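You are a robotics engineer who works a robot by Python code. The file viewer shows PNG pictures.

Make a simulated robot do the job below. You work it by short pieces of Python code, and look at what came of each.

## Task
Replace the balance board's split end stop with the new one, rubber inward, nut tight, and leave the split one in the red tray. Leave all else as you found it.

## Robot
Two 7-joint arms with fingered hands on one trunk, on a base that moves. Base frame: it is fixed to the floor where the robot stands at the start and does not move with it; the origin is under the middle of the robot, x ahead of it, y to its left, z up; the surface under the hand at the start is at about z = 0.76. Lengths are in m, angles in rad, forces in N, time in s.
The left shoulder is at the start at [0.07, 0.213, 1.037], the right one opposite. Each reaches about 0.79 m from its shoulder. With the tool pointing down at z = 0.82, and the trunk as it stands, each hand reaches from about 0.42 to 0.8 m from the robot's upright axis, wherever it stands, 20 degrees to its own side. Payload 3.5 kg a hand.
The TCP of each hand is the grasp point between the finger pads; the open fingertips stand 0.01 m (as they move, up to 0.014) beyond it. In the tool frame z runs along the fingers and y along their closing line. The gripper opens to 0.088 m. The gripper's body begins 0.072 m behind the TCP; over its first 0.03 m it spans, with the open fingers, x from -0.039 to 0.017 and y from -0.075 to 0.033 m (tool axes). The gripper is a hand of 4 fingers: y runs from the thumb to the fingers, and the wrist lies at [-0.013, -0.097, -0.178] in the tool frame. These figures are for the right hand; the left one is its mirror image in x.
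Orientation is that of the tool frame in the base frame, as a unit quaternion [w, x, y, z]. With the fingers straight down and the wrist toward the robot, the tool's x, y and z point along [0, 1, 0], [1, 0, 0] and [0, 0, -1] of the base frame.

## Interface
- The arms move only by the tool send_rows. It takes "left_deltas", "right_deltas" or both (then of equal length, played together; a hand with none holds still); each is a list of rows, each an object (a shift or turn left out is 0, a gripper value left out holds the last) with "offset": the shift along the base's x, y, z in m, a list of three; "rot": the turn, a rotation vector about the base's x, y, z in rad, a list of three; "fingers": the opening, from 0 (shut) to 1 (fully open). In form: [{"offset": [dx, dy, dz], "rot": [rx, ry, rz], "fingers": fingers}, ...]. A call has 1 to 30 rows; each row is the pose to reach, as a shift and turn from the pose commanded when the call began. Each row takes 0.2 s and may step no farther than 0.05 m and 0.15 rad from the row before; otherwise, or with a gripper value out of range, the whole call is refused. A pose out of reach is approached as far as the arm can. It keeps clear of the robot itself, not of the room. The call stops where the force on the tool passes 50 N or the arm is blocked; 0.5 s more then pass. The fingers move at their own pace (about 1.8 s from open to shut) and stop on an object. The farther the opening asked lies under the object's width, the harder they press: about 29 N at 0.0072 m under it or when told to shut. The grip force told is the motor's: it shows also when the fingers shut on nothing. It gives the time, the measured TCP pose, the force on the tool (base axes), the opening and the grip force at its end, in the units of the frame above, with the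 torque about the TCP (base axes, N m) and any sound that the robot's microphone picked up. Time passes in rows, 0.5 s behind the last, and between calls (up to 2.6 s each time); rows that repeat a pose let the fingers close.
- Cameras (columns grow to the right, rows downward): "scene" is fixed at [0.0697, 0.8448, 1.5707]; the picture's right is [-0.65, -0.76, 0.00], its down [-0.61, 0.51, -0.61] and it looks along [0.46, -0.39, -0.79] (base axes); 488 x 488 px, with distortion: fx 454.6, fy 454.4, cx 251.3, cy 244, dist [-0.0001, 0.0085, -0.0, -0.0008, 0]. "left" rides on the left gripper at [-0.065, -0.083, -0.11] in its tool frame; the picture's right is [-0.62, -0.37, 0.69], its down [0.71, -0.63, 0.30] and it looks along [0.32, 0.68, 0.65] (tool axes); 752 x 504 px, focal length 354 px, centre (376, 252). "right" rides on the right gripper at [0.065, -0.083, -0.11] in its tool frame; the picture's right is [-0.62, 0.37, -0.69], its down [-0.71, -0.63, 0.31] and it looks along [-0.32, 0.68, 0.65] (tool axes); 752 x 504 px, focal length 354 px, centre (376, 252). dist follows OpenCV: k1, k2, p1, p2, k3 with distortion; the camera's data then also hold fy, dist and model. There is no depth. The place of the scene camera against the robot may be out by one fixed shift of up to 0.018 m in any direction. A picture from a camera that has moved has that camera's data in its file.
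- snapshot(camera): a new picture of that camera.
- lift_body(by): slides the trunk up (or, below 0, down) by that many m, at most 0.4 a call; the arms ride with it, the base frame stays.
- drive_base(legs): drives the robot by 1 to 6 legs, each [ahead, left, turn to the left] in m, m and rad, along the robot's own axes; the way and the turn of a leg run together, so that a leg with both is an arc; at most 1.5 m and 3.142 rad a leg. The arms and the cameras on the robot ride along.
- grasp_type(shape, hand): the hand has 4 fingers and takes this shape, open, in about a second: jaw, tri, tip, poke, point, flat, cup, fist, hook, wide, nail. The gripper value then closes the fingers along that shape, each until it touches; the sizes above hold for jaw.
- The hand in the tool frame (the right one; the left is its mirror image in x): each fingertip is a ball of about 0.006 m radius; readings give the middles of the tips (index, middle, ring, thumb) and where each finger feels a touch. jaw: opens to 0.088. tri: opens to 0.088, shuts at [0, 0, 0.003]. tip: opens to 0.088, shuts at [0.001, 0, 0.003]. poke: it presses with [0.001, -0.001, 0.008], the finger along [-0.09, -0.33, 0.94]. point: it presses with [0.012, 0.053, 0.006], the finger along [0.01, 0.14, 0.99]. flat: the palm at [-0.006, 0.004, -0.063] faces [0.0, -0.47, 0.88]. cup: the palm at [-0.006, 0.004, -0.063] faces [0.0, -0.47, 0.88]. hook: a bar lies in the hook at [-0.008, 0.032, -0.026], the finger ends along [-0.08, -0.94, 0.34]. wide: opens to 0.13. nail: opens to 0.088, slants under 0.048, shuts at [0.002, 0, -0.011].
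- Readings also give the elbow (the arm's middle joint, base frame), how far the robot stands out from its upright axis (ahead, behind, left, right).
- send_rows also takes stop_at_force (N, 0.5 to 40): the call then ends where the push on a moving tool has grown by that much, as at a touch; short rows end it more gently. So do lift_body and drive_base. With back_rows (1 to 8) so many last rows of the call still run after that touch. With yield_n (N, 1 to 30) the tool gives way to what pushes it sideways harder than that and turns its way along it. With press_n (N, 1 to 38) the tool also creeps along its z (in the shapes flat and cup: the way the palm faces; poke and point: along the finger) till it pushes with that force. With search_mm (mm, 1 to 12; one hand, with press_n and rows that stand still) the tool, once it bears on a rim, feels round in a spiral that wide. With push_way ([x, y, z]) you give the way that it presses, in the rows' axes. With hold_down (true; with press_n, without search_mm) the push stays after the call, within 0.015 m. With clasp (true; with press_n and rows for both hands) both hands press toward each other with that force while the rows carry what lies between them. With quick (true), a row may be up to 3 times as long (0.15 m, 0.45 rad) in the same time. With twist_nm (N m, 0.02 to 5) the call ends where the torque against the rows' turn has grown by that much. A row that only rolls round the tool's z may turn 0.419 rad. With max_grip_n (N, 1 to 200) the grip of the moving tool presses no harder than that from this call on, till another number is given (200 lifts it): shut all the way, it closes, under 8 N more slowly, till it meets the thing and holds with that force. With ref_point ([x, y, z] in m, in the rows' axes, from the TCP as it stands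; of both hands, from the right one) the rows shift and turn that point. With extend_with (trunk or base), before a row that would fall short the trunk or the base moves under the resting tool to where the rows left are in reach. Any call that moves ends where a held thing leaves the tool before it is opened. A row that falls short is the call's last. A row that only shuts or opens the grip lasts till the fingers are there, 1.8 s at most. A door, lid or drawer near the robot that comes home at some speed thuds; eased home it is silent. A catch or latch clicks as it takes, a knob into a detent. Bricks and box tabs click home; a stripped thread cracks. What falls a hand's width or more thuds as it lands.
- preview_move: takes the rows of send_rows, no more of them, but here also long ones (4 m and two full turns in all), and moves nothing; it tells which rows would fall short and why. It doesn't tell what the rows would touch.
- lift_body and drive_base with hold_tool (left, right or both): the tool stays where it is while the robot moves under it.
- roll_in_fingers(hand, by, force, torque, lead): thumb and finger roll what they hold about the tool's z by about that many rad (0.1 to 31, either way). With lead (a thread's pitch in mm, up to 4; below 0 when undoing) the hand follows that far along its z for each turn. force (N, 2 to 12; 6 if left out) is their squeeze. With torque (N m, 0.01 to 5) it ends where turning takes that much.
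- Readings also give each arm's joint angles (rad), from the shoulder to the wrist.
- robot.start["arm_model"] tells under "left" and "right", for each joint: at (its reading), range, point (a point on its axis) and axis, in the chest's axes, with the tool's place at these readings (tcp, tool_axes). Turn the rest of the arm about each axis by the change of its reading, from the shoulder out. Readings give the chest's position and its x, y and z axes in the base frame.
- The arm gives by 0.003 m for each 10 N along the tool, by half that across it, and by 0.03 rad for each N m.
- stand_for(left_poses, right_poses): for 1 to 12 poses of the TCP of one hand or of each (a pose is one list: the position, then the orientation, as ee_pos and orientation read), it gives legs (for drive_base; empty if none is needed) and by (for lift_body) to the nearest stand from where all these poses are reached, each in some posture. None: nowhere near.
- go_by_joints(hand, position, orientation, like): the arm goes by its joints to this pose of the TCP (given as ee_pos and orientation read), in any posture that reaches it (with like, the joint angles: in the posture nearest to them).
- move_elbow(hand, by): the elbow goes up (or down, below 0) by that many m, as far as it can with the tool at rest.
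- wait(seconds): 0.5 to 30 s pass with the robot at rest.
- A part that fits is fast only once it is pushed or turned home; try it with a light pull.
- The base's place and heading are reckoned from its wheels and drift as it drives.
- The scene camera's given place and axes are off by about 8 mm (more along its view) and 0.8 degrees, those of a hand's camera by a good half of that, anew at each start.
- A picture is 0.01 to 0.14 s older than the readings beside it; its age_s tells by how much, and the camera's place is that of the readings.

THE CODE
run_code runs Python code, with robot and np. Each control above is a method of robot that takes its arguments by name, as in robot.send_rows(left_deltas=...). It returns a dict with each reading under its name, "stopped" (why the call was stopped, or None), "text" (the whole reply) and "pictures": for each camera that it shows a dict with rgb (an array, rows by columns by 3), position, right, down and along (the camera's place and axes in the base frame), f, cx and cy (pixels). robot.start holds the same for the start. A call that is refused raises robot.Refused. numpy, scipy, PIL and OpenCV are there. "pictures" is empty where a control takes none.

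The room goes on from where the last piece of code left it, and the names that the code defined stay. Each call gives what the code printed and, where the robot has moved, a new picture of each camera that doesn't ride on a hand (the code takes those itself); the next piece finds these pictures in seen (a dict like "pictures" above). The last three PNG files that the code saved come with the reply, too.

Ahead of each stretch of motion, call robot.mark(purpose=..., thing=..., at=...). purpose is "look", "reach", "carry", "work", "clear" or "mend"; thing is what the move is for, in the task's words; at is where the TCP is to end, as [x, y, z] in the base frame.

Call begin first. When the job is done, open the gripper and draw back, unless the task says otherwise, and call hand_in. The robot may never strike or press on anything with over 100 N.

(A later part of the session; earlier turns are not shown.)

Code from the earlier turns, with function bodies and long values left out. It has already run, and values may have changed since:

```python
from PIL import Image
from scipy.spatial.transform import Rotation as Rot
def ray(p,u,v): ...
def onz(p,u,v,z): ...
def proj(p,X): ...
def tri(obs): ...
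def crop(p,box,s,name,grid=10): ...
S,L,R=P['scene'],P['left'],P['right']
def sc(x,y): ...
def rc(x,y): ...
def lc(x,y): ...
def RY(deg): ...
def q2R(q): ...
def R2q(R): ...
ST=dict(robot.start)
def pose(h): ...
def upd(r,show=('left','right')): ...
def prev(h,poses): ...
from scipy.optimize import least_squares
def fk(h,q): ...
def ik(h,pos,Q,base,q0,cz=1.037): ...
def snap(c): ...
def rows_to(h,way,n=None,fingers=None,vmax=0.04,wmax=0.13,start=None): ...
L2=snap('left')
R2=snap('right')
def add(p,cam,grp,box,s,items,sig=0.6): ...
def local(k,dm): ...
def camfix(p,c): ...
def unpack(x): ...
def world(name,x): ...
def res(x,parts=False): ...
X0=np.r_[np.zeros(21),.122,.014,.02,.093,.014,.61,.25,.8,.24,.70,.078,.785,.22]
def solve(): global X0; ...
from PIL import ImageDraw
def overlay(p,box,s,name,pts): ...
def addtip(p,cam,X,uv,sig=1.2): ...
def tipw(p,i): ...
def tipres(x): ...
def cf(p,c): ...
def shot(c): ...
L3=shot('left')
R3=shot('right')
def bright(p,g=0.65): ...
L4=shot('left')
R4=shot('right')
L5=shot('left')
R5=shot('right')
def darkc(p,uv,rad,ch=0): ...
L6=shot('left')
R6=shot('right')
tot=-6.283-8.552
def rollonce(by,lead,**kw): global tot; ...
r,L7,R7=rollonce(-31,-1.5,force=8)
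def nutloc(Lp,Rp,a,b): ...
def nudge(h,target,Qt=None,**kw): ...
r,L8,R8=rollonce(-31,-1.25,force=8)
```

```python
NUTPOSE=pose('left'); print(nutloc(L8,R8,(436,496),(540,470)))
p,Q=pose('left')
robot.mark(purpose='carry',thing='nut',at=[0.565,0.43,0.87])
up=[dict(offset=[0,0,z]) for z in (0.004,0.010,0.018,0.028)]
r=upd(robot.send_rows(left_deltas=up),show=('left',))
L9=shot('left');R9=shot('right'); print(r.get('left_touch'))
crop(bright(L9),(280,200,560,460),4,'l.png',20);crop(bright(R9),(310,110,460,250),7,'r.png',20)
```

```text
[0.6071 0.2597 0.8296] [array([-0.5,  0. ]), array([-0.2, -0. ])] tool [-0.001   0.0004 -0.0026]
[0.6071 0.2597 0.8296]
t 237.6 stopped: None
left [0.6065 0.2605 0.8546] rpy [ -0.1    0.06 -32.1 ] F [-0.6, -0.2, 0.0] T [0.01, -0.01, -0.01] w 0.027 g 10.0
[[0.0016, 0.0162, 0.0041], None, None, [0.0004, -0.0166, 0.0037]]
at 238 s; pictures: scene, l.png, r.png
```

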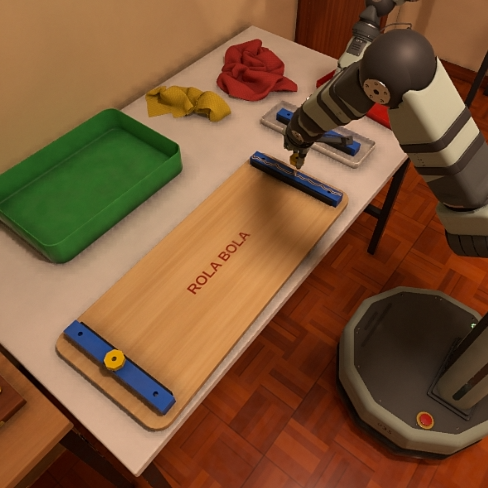

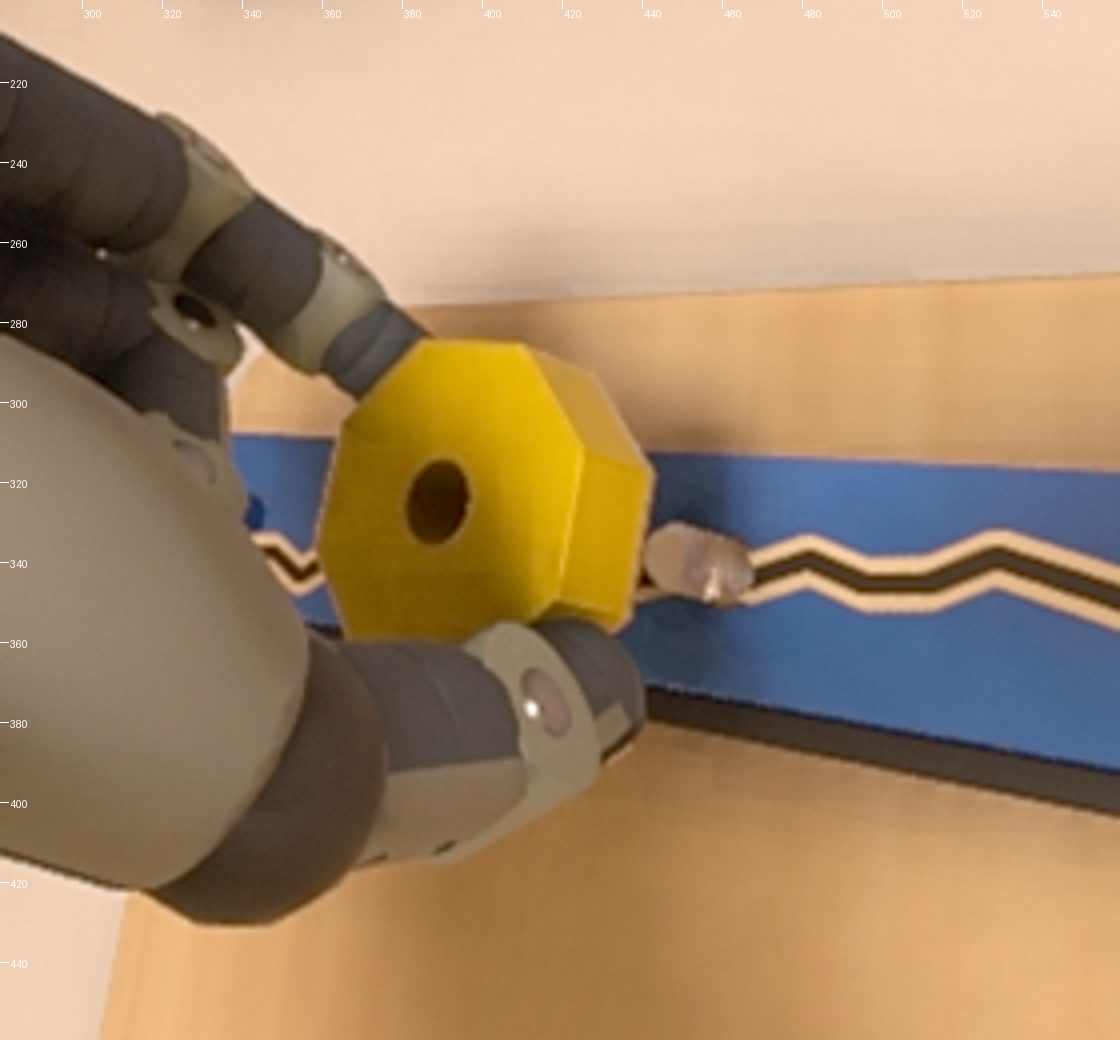

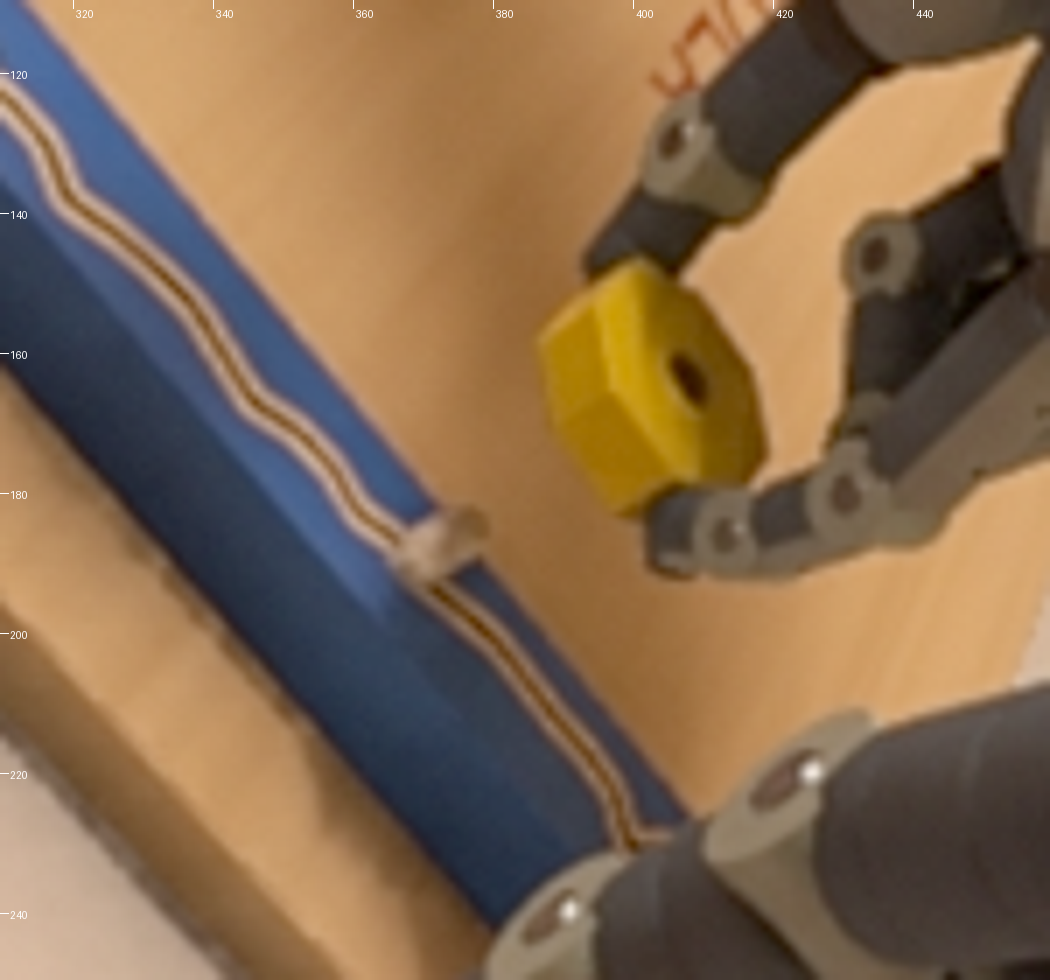

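```python
print('stud top',nutloc(L9,R9,(675,554),(467,531)))
print('nut top',nutloc(L9,R9,(438,502),(688,380)))
lw=[([0.565,0.44,0.865],RY(-45))]
rw=[([0.6082,0.2613,0.845],RY(104.1))]
lr=rows_to('left',lw); rr=rows_to('right',[([0.622,0.20,0.885],RY(104.1))]+rw,vmax=0.035)
rr=[dict(offset=[0,0,0])]*2+rr; lr=lr+[lr[-1]]*(len(rr)-len(lr))
print(len(rr),robot.preview_move(left_deltas=lr,right_deltas=rr)['text'])
robot.mark(purpose='reach',thing='split end stop',at=[0.6082,0.2613,0.845])
r=upd(robot.send_rows(left_deltas=lr,right_deltas=rr))
L10=shot('left');R10=shot('right')
Image.fromarray(bright(L10,.8)['rgb']).resize((1504,1008),Image.BICUBIC).save('l.png');Image.fromarray(bright(R10,.8)['rgb']).resize((1504,1008),Image.BICUBIC).save('r.png')
```

```text
[0.6083 0.2589 0.8134] [array([-1.6,  0. ]), array([-0.7, -0.2])] tool [-0.0004  0.0024  0.0412]
stud top [0.6083 0.2589 0.8134]
[0.6069 0.2597 0.8574] [array([-1.1,  0. ]), array([-0.4, -0.1])] tool [-0.0004  0.0008 -0.0028]
nut top [0.6069 0.2597 0.8574]
10 every row is in reach
left fingertips at the last pose, as now bent (base frame): [[0.58, 0.426, 0.862], [0.569, 0.447, 0.914], [0.577, 0.458, 0.92], [0.551, 0.456, 0.862]]
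right fingertips at the last pose, as now bent (base frame): [[0.595, 0.294, 0.841], [0.609, 0.297, 0.842], [0.622, 0.302, 0.845], [0.617, 0.226, 0.842]]
t 240.8 stopped: None
left [0.5646 0.4399 0.8655] rpy [ -0.15  -0.06 -44.46] F [0.0, -0.6, -0.7] T [-0.03, -0.03, -0.02] w 0.0271 g 10.2
right [0.6091 0.2614 0.8444] rpy [ -0.06   0.47 103.78] F [-0.1, 0.6, 0.7] T [0.04, 0.01, 0.0] w 0.0585 g 0.0
at 241 s; pictures: scene, l.png, r.png
```

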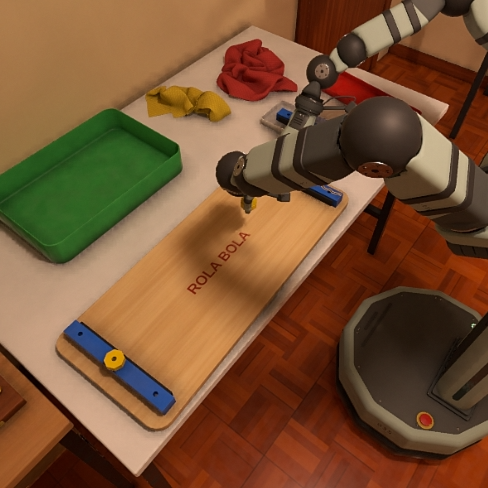

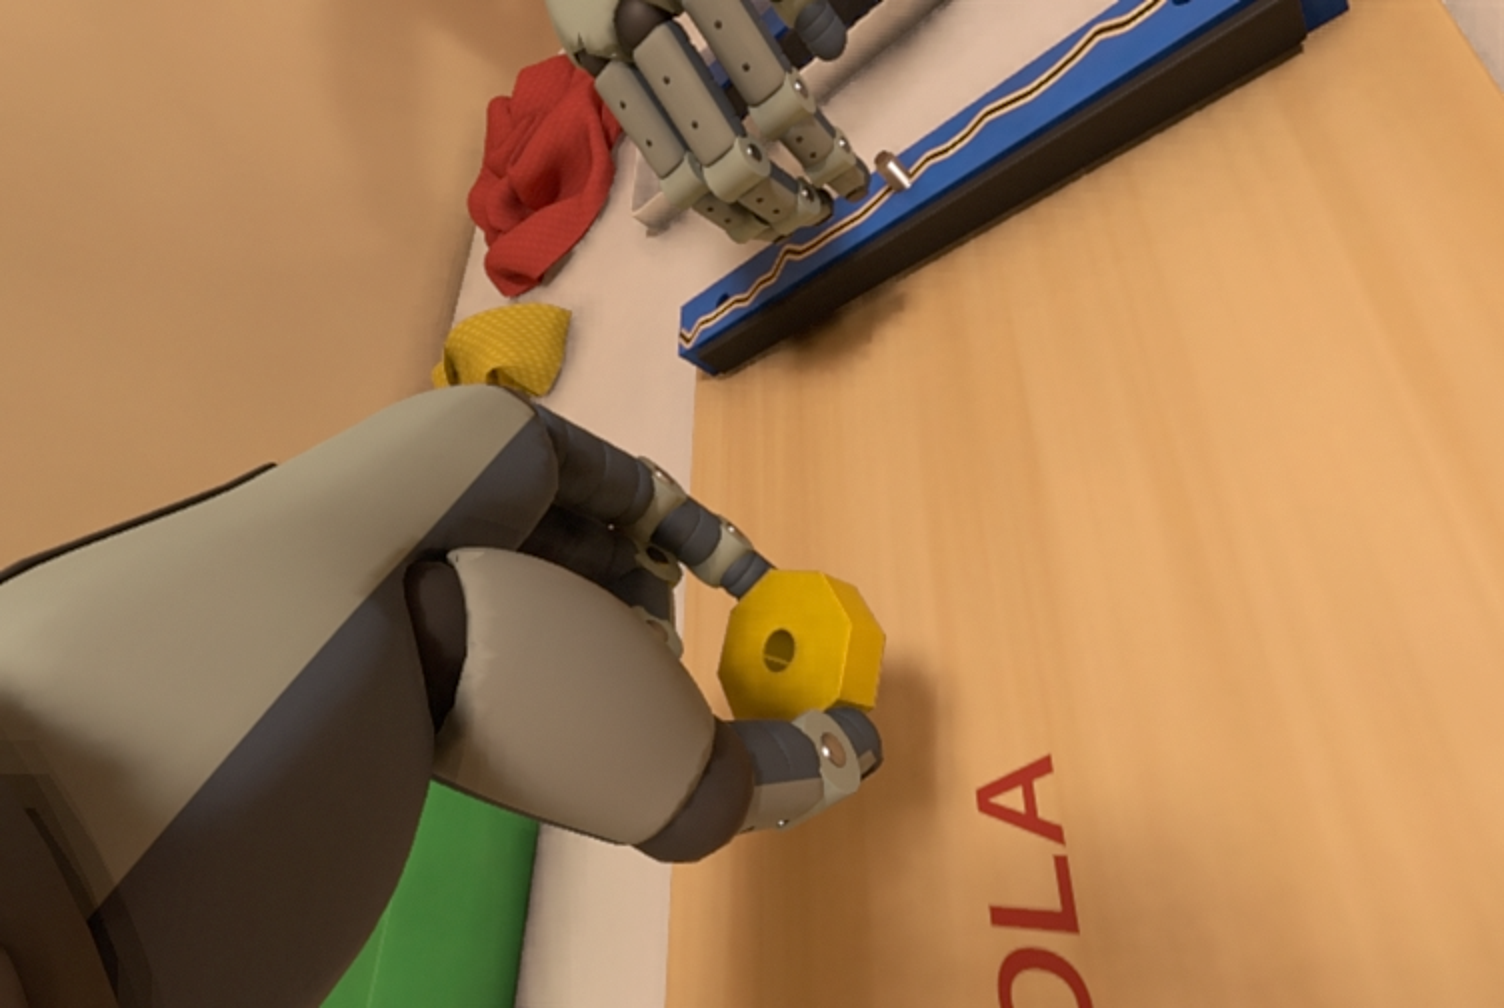

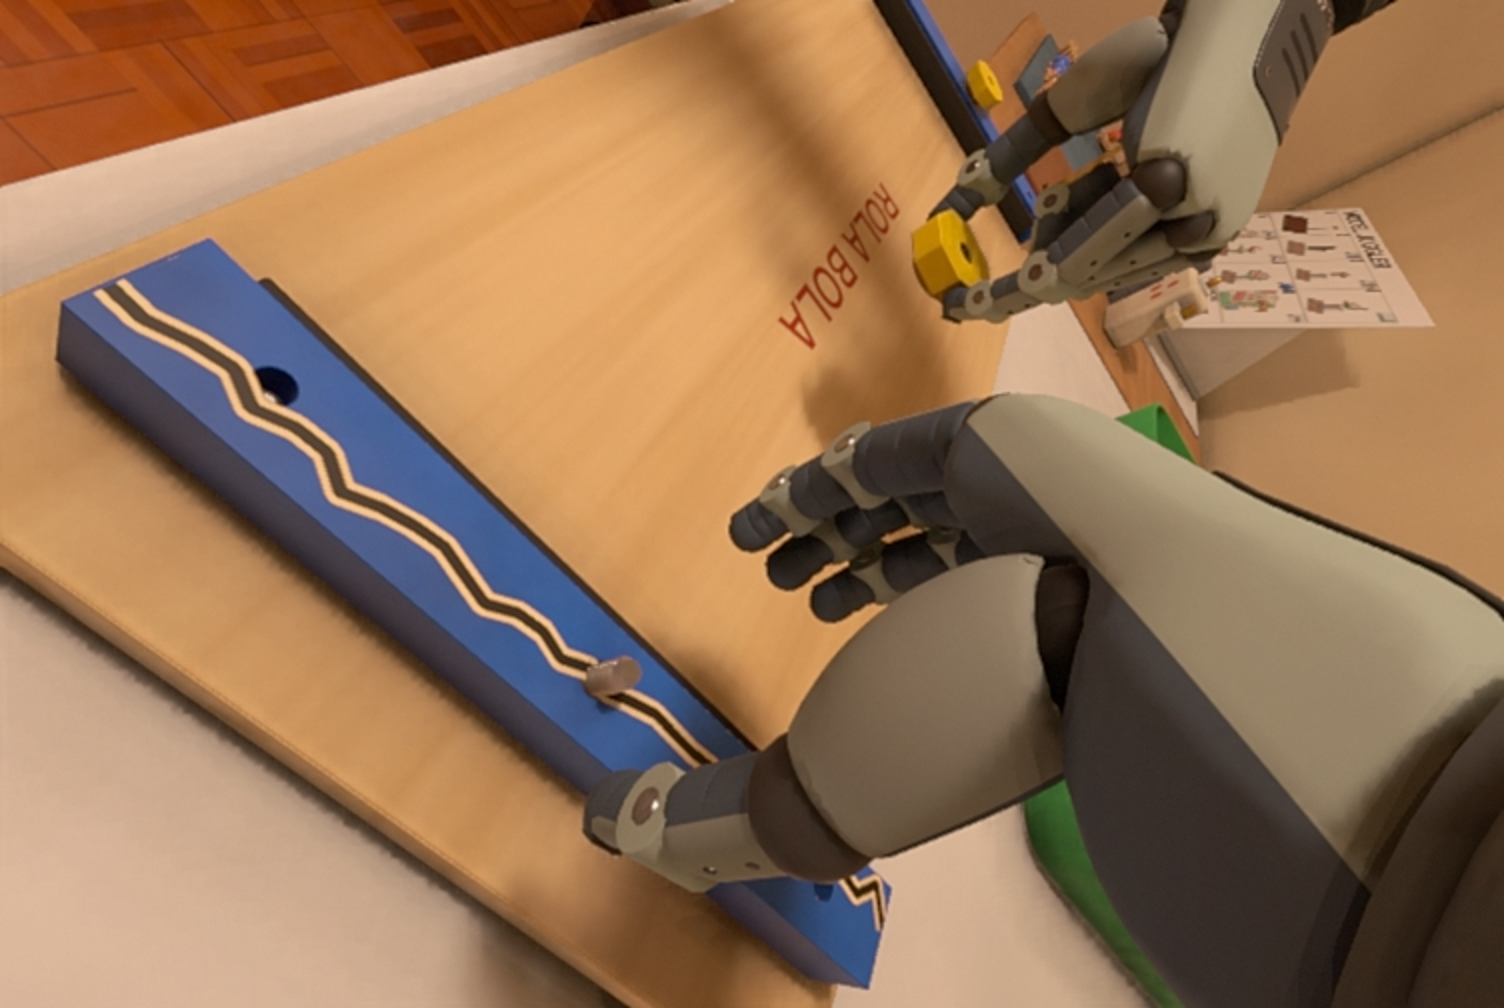

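```python
def wire(p,cam,pos,Rm,box,s,name,g=.8,extra=[]):
    q=cf(p,cam); dm=X0[21:26]
    crop(bright(p,g),box,s,name,20); im=Image.open(name); d=ImageDraw.Draw(im)
    def px(X): u=proj(q,X); return ((u[0]-box[0])*s,(u[1]-box[1])*s)
    W=lambda k: pos+Rm.apply(local(k,dm))
    for k in ['FL','FR','NL','NR','FLb','FRb','NLb','NRb','f','m','n']:
        x,y=px(W(k)); c='red' if not k.endswith('b') else 'lime'; d.line([x-5,y,x+5,y],fill=c); d.line([x,y-5,x,y+5],fill=c)
    for X in extra:
        x,y=px(X); d.line([x-5,y,x+5,y],fill='cyan'); d.line([x,y-5,x,y+5],fill='cyan')
    im.save(name)
o=X0[26:30]
wire(R10,'right',o[:3],Rot.from_euler('z',o[3]),(10,100,470,504),3,'r.png',extra=[o[:3]+[0,0,.012]])
wire(L10,'left',o[:3],Rot.from_euler('z',o[3]),(320,0,700,200),4,'l.png',extra=[o[:3]+[0,0,.012]])
```

```text
at 241 s; pictures: r.png, l.png
```

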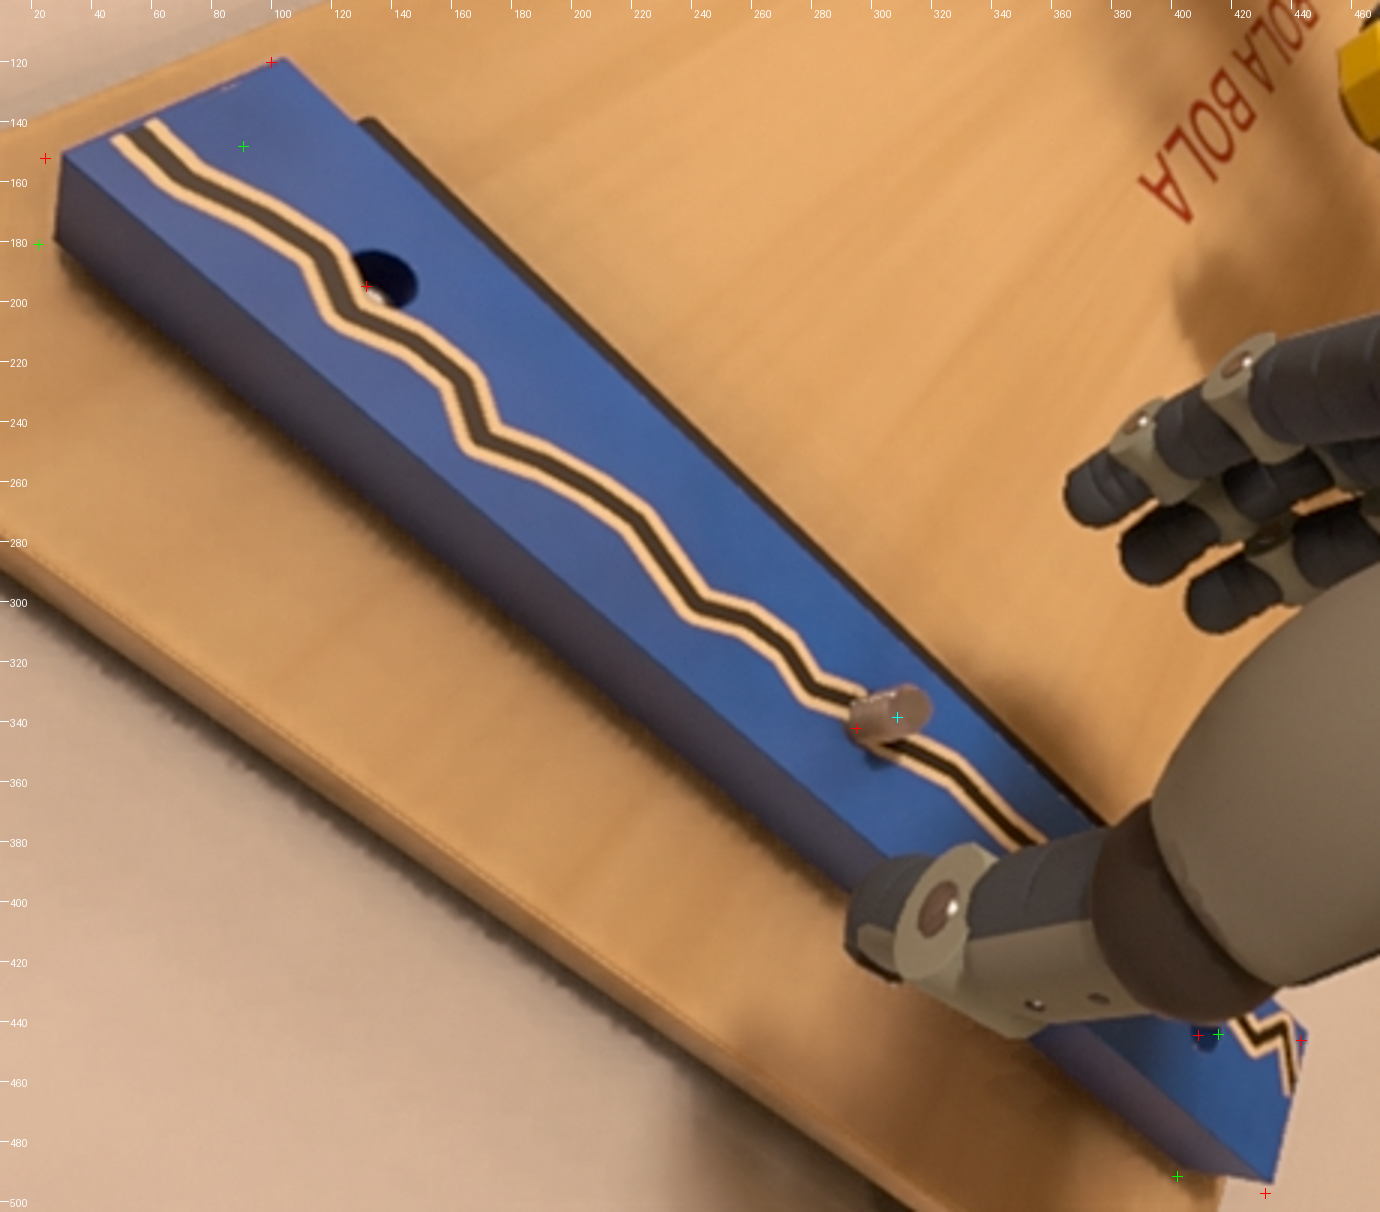

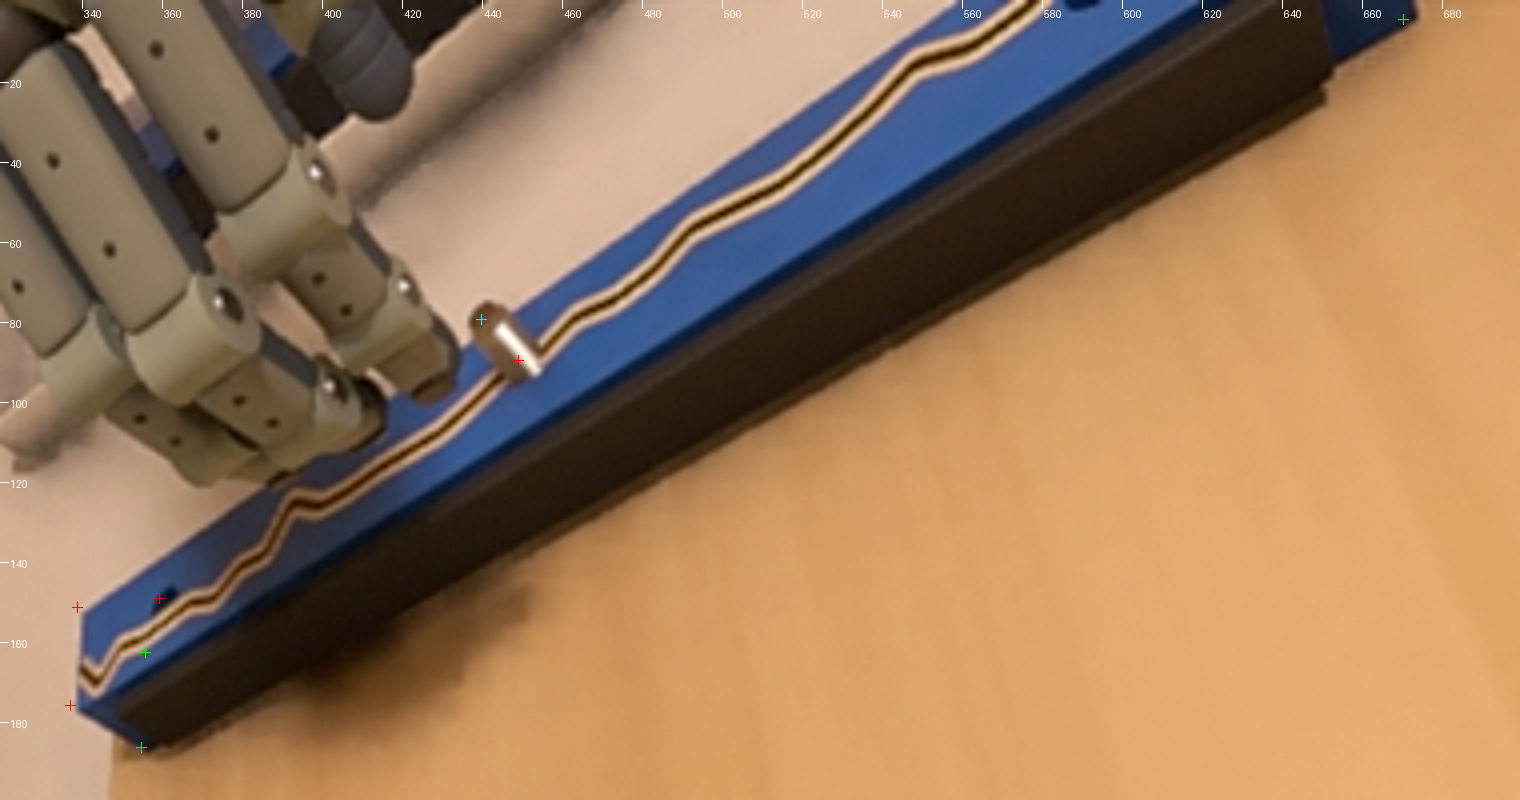

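```python
def pnp(p,cam,box,s,items,init_pos,init_yaw,free=False):
    q=cf(p,cam); dm=X0[21:26]
    def f(x):
        Rm=Rot.from_euler('xyz',[x[4],x[5],x[3]])
        e=[(proj(q,x[:3]+Rm.apply(local(k,dm)))-(np.array(box[:2])+np.array(uv)/s))/0.5 for k,uv in items.items()]
        return np.r_[np.ravel(e),x[4:6]/(0.2 if free else 0.005)]
    so=least_squares(f,np.r_[init_pos,init_yaw,0,0],x_scale=1e-3); x=so.x
    Rm=Rot.from_euler('xyz',[x[4],x[5],x[3]])
    print('pnp',x[:3],'yaw,roll,pitch',np.degrees(x[3:]).round(2),'res px',(so.fun[:-2]*.5).round(1))
    pp,Q=p['pose']; rel=Q.inv().apply(x[:3]-pp); relR=Q.inv()*Rm
    print(' in tool',rel,'axes x',relR.apply([1,0,0]),'z',relR.apply([0,0,1]))
    return x[:3],Rm,rel,relR
a=pnp(R10,'right',(10,100),3,{'NL':(285,56),'NR':(63,153),'NRb':(54,239),'FL':(1308,1030),'FR':(1273,1184),'n':(378,281)},o[:3],o[3])
```

```text
pnp [0.6086 0.2613 0.8025] yaw,roll,pitch [14.24  0.04 -0.05] res px [-0.3  0.4 -0.1 -0.  -0.1 -0.1  0.   0.5 -0.  -0.4  0.5 -0.3]
 in tool [0.0005 0.0003 0.0419] axes x [-1.      0.008   0.0001] z [-0.0002 -0.009  -1.    ]
at 241 s; pictures: none, as the robot has not moved
```

```python
tgt=np.array([0.6081,0.2632,0.795])
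robot.mark(purpose='reach',thing='split end stop',at=tgt.tolist())
rows=rows_to('right',[(tgt+[0,0,.02],RY(104.24)),(tgt,RY(104.24))],vmax=0.016,fingers=0.6)
rows.append(dict(rows[-1],fingers=0.0))
r=upd(robot.send_rows(right_deltas=rows,max_grip_n=25)); print(r.get('right_touch'),r['right_fingertips'])
L11=shot('left');R11=shot('right'); GRIP_OLD=pose('right'); QJ_OLD=ST['right_joint angles']
wire(R11,'right',a[0],a[1],(0,0,752,504),2,'r.png')
crop(bright(L11,.8),(320,0,700,200),4,'l.png',20)
```

```text
t 244.1 stopped: None
left [0.5651 0.4414 0.8653] rpy [ -0.15  -0.06 -44.46] F [-0.1, 0.4, 0.4] T [0.03, -0.01, 0.02] w 0.0271 g 10.5
right [0.6064 0.2639 0.7955] rpy [ -0.03  -0.23 104.7 ] F [-1.2, 2.4, 0.1] T [-0.05, 0.0, 0.09] w 0.0244 g 25.0
[[0.0051, 0.017, 0.0037], [-0.0105, 0.0159, 0.0034], [-0.0229, 0.016, -0.0001], [-0.0003, -0.0176, 0.0027]] [[0.005, 0.02, 0.0031], [-0.0102, 0.0202, 0.0032], [-0.0232, 0.0198, 0.0], [0.0003, -0.0221, 0.0028]]
at 244 s; pictures: scene, r.png, l.png
```

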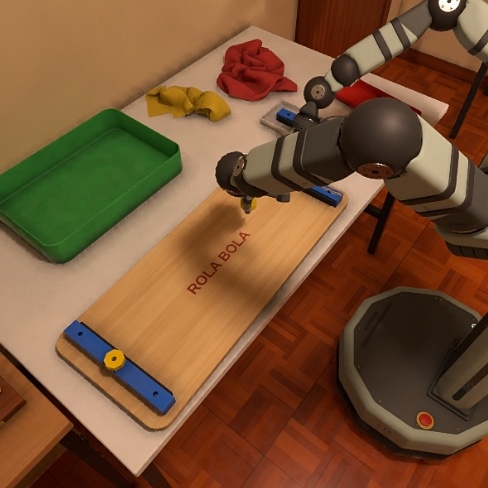

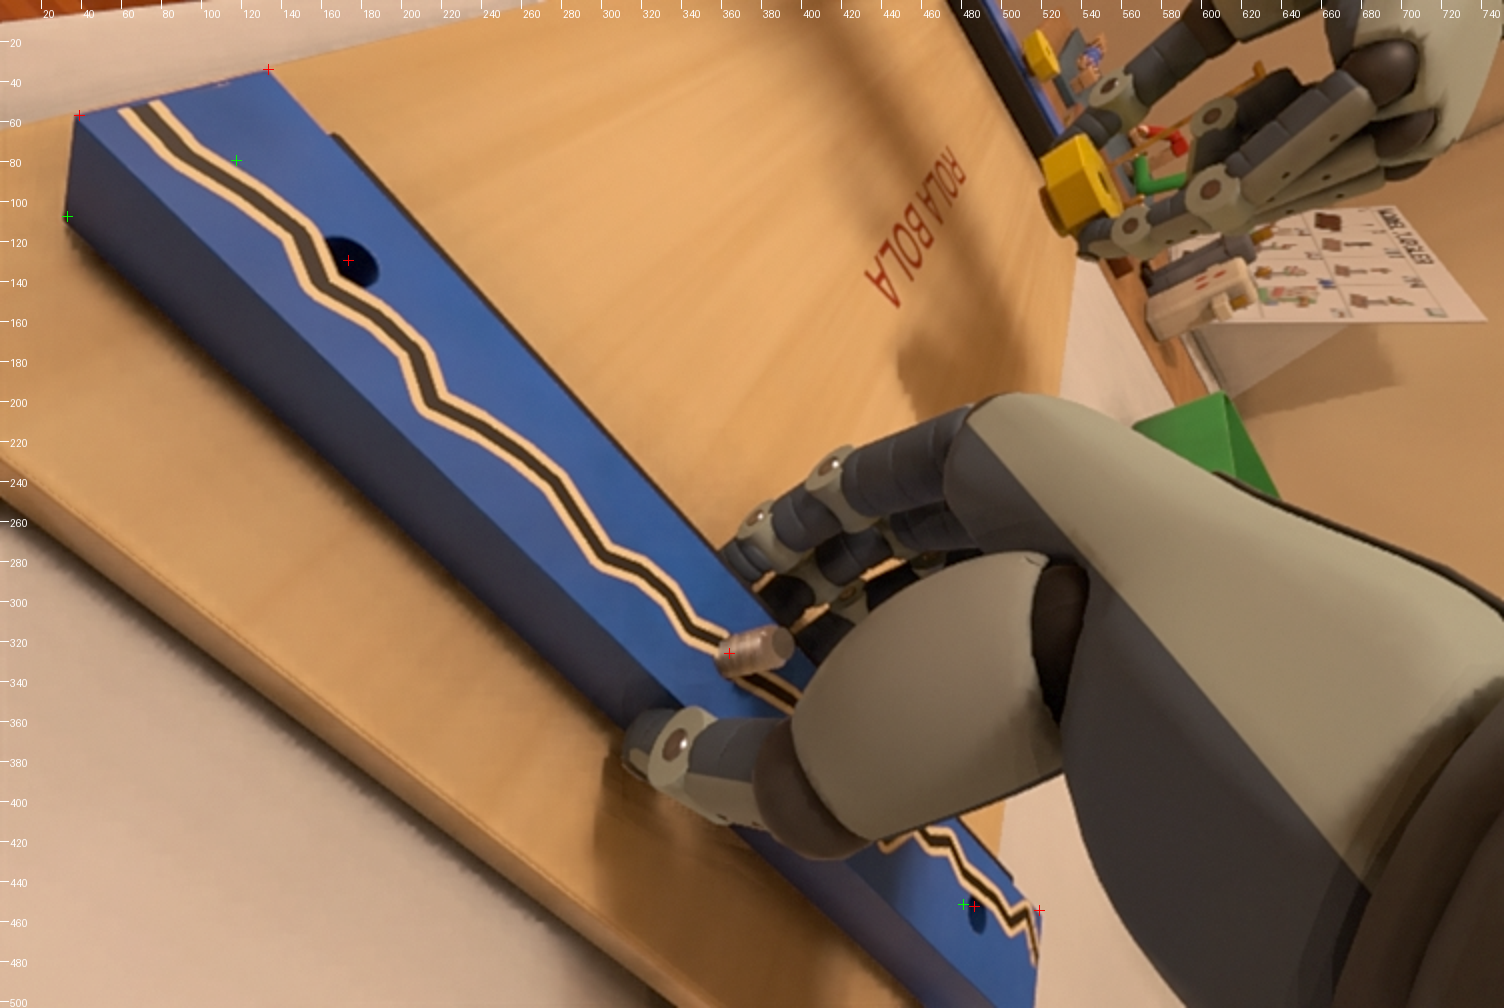

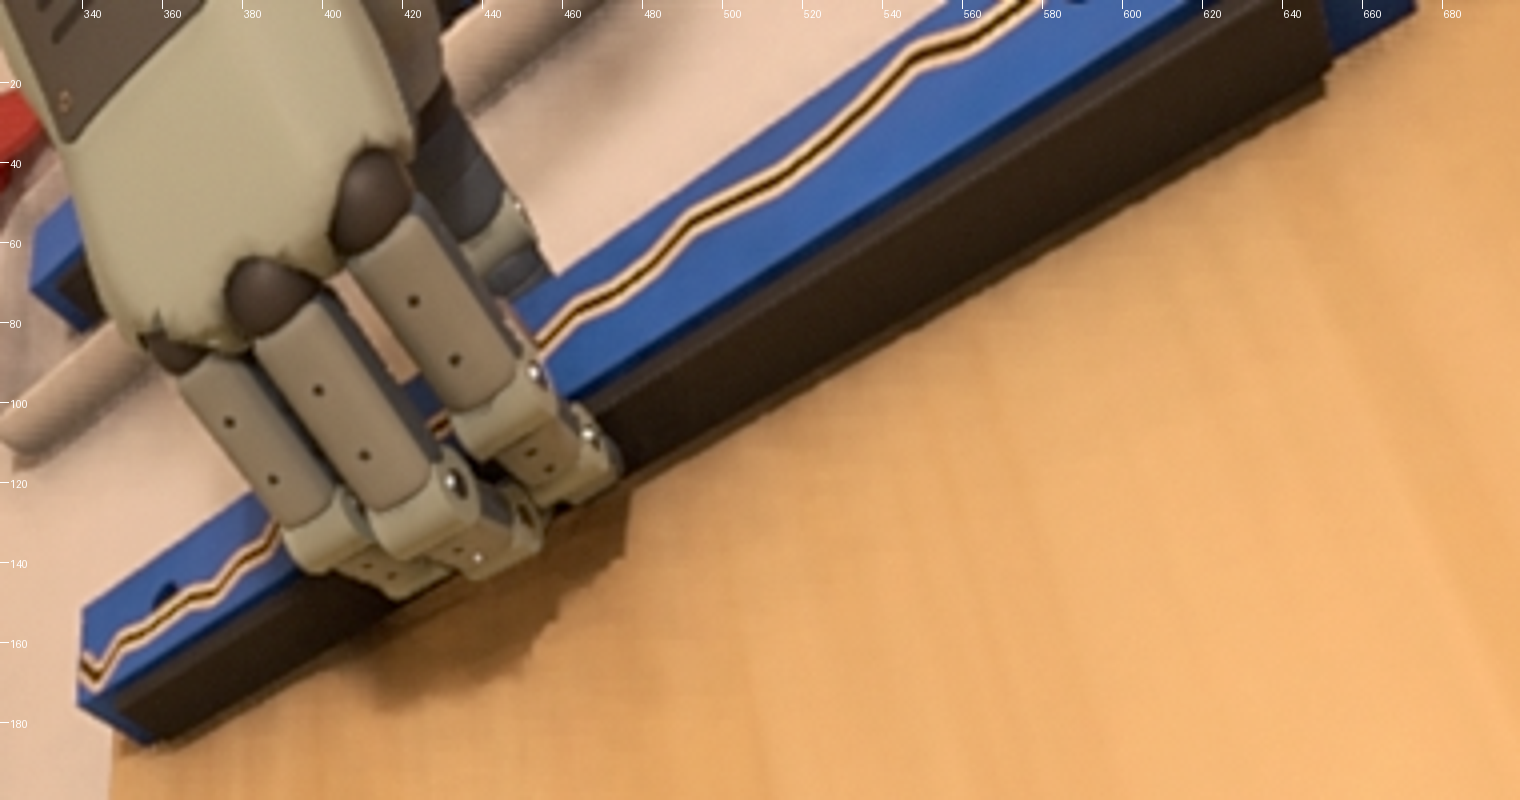

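```python
robot.mark(purpose='carry',thing='split end stop',at=[0.607,0.264,0.843])
rows=[dict(offset=[0,0,z]) for z in (0.004,0.009,0.016,0.024,0.032,0.040,0.048)]
r=upd(robot.send_rows(right_deltas=rows,stop_at_force=10),show=('right',)); print(r.get('right_touch'))
L12=shot('left');R12=shot('right')
Image.fromarray(bright(R12,.8)['rgb']).resize((1504,1008),Image.BICUBIC).save('r.png')
crop(bright(L12,.8),(300,0,700,220),4,'l.png',20)
```

```text
t 246.4 stopped: None
right [0.6087 0.2638 0.844 ] rpy [ -0.14  -0.21 104.36] F [0.2, -0.4, -1.8] T [0.02, -0.01, 0.02] w 0.0236 g 25.3
[[0.0044, 0.0171, 0.003], [-0.0089, 0.0166, 0.0036], [-0.0234, 0.0163, 0.0002], [0.0006, -0.0179, 0.0017]]
at 246 s; pictures: scene, r.png, l.png
```

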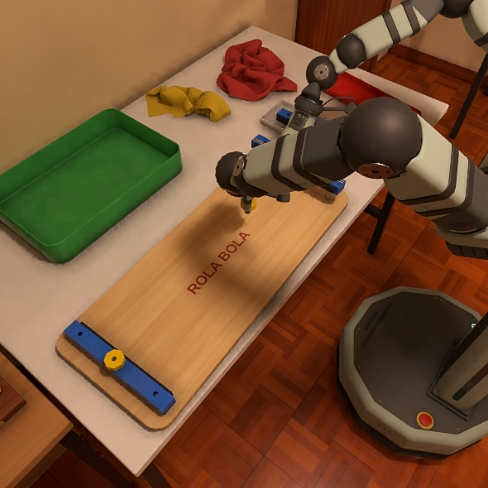

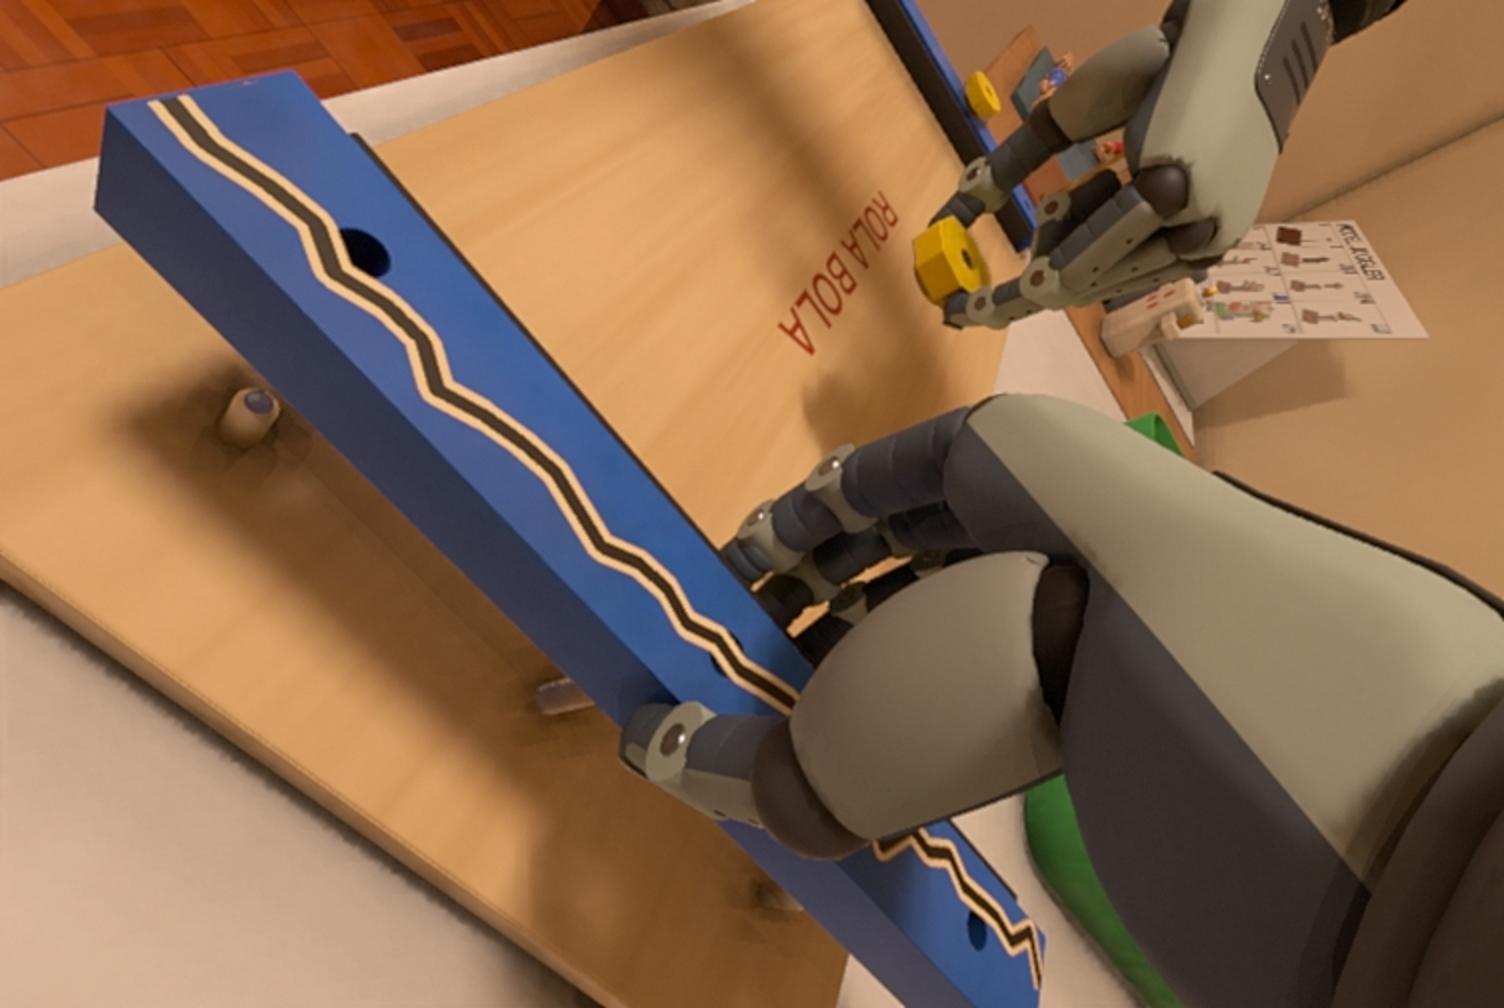

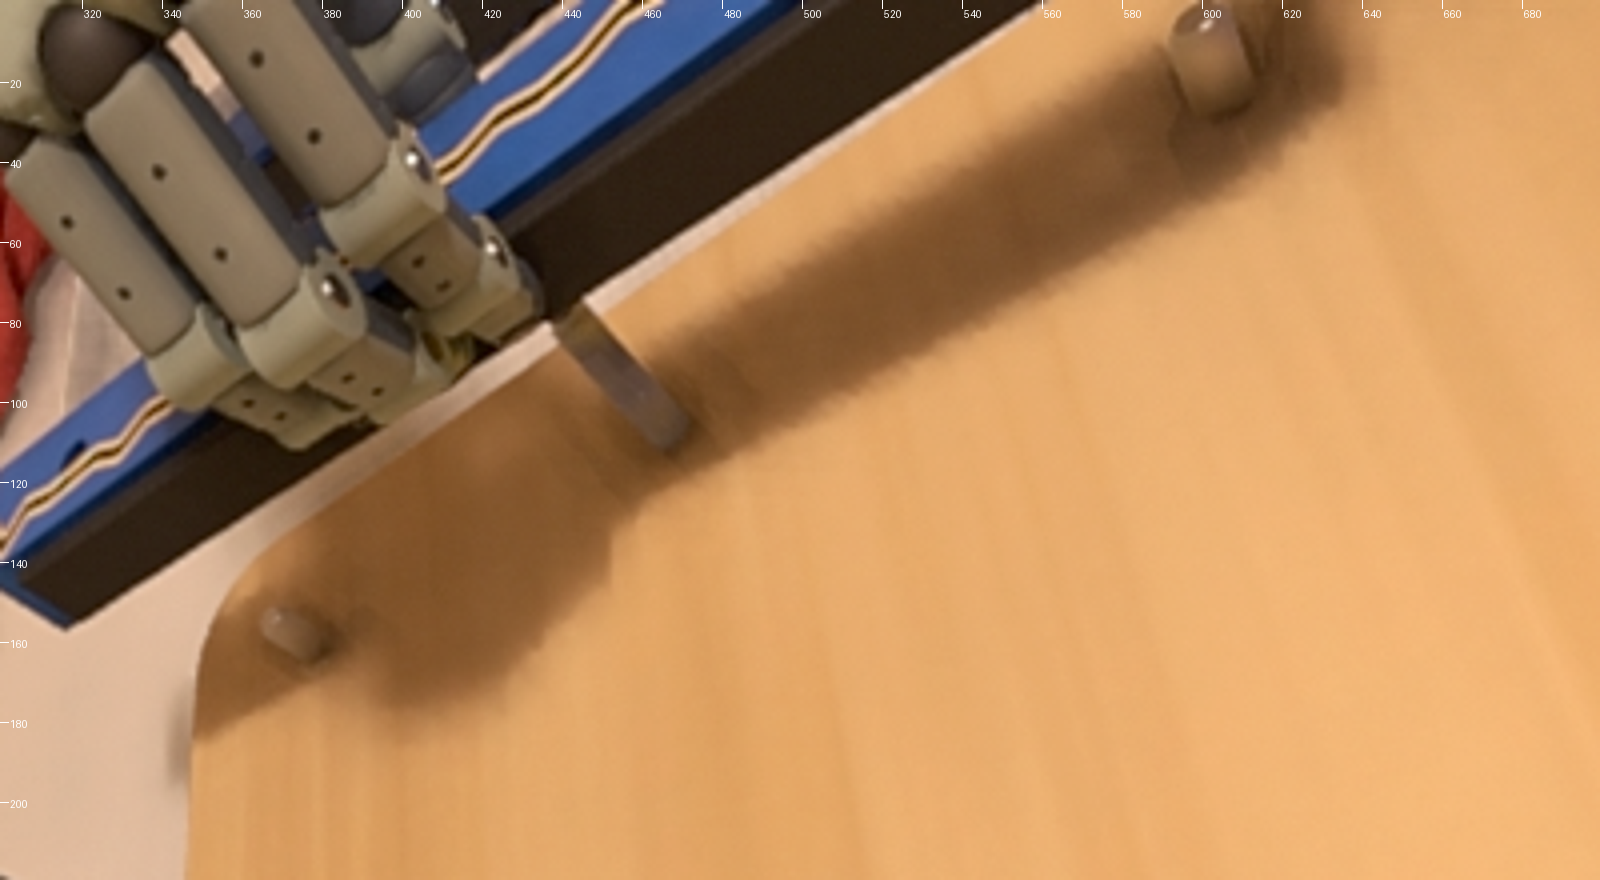

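```python
def s2w(uv,z,p=S):
    q=cf(p,'scene'); X=onz(q,*uv,z); dr=X0[18:21]
    return Rot.from_euler('z',-dr[2]).apply(X-[dr[0],dr[1],0])
crop(bright(S,.8),(305,55,435,145),10,'s.png',10)
for z in (.775,.782):
    print([s2w((220+x/6,50+y/6),z) for x,y in [(572,192),(708,108),(1220,376),(1078,478)]])
# clear tray rim from hand cams
print(onz(cf(L2,'left'),346,192,.777),onz(cf(L2,'left'),703,112,.777),onz(cf(R2,'right'),191,209,.777),onz(cf(R2,'right'),50,311,.777))
print(tri([(cf(L2,'left'),703,115),(cf(R2,'right'),190,210)]))
b=pnp(R12,'right',(0,0),2,{'NL':(296,69),'NR':(107,106),'NRb':(94,208),'FL':(1047,938),'f':(977,932),'n':(359,252)},o[:3]+[0,0,.049],o[3],free=True)
```

```text
[array([ 0.8805, -0.0822,  0.775 ]), array([ 0.8896, -0.1908,  0.775 ]), array([ 0.5798, -0.2165,  0.775 ]), array([ 0.5742, -0.1045,  0.775 ])]
[array([ 0.8734, -0.074 ,  0.782 ]), array([ 0.8824, -0.1817,  0.782 ]), array([ 0.5753, -0.2071,  0.782 ]), array([ 0.5698, -0.0961,  0.782 ])]
[0.8526 0.1563 0.777 ] [0.5521 0.0893 0.777 ] [0.5526 0.0954 0.777 ] [ 0.5745 -0.0042  0.777 ]
(array([0.5524, 0.0929, 0.779 ]), [array([-2.7,  0.8]), array([-1.3, -1.1])])
pnp [0.6083 0.2598 0.8505] yaw,roll,pitch [11.4   0.53 -0.89] res px [-1.5  0.3  0.  -0.1  0.5 -0.7 -0.2  0.6  0.3 -0.4  0.9  0.4]
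 in tool [ 0.0014 -0.0037 -0.0066] axes x [-0.9986 -0.0516 -0.0132] z [ 0.0135 -0.0047 -0.9999]
at 246 s; pictures: s.png
```

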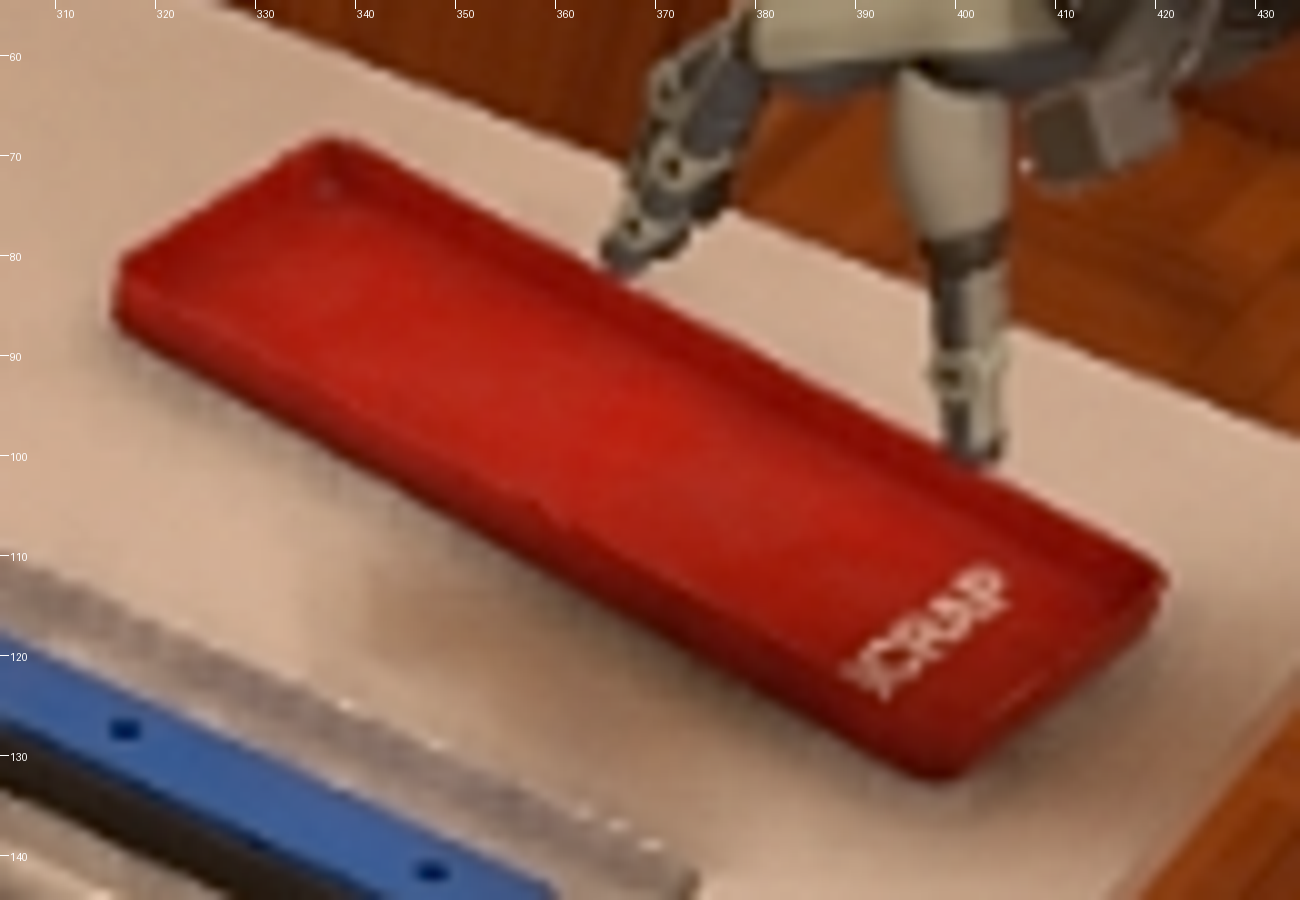

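```python
C=np.array([s2w((305+x/10,55+y/10),.783) for x,y in [(115,262),(335,128),(1180,575),(945,725)]]); print(C,C.mean(0))
dv=(C[0]+C[1]-C[2]-C[3]); ty=np.degrees(np.arctan2(dv[1],dv[0])); print(ty)
tc=C.mean(0)
robot.mark(purpose='carry',thing='split end stop',at=[tc[0],tc[1]+.002,0.78])
rows=rows_to('right',[([0.63,0.19,0.865],RY(103)),([0.71,-0.08,0.86],RY(ty+94)),([tc[0],tc[1]+.002,0.825],RY(ty+93))])
print(len(rows),robot.preview_move(right_deltas=rows)['text'][:200])
r=upd(robot.send_rows(right_deltas=rows),show=('right',))
L13=shot('left');R13=shot('right')
Image.fromarray(bright(R13,.8)['rgb']).resize((1504,1008),Image.BICUBIC).save('r.png')
crop(bright(L13,.8),(300,0,700,220),4,'l.png',20)
```

```text
[[ 0.8731 -0.0785  0.783 ]
 [ 0.8812 -0.1824  0.783 ]
 [ 0.5757 -0.2057  0.783 ]
 [ 0.5754 -0.1018  0.783 ]] [ 0.7263 -0.1421  0.783 ]
4.419296882383367
12 every row is in reach
right fingertips at the last pose, as now bent (base frame): [[0.717, -0.122, 0.821], [0.731, -0.12, 0.821], [0.745, -0.119, 0.824], [0.727, -0.163, 0.822]]
t 249.3 stopped: None
right [ 0.7257 -0.1431  0.8255] rpy [ 0.23 -0.02 97.8 ] F [1.1, -0.4, -1.7] T [0.01, 0.02, -0.02] w 0.0234 g 24.8
at 249 s; pictures: scene, r.png, l.png
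```

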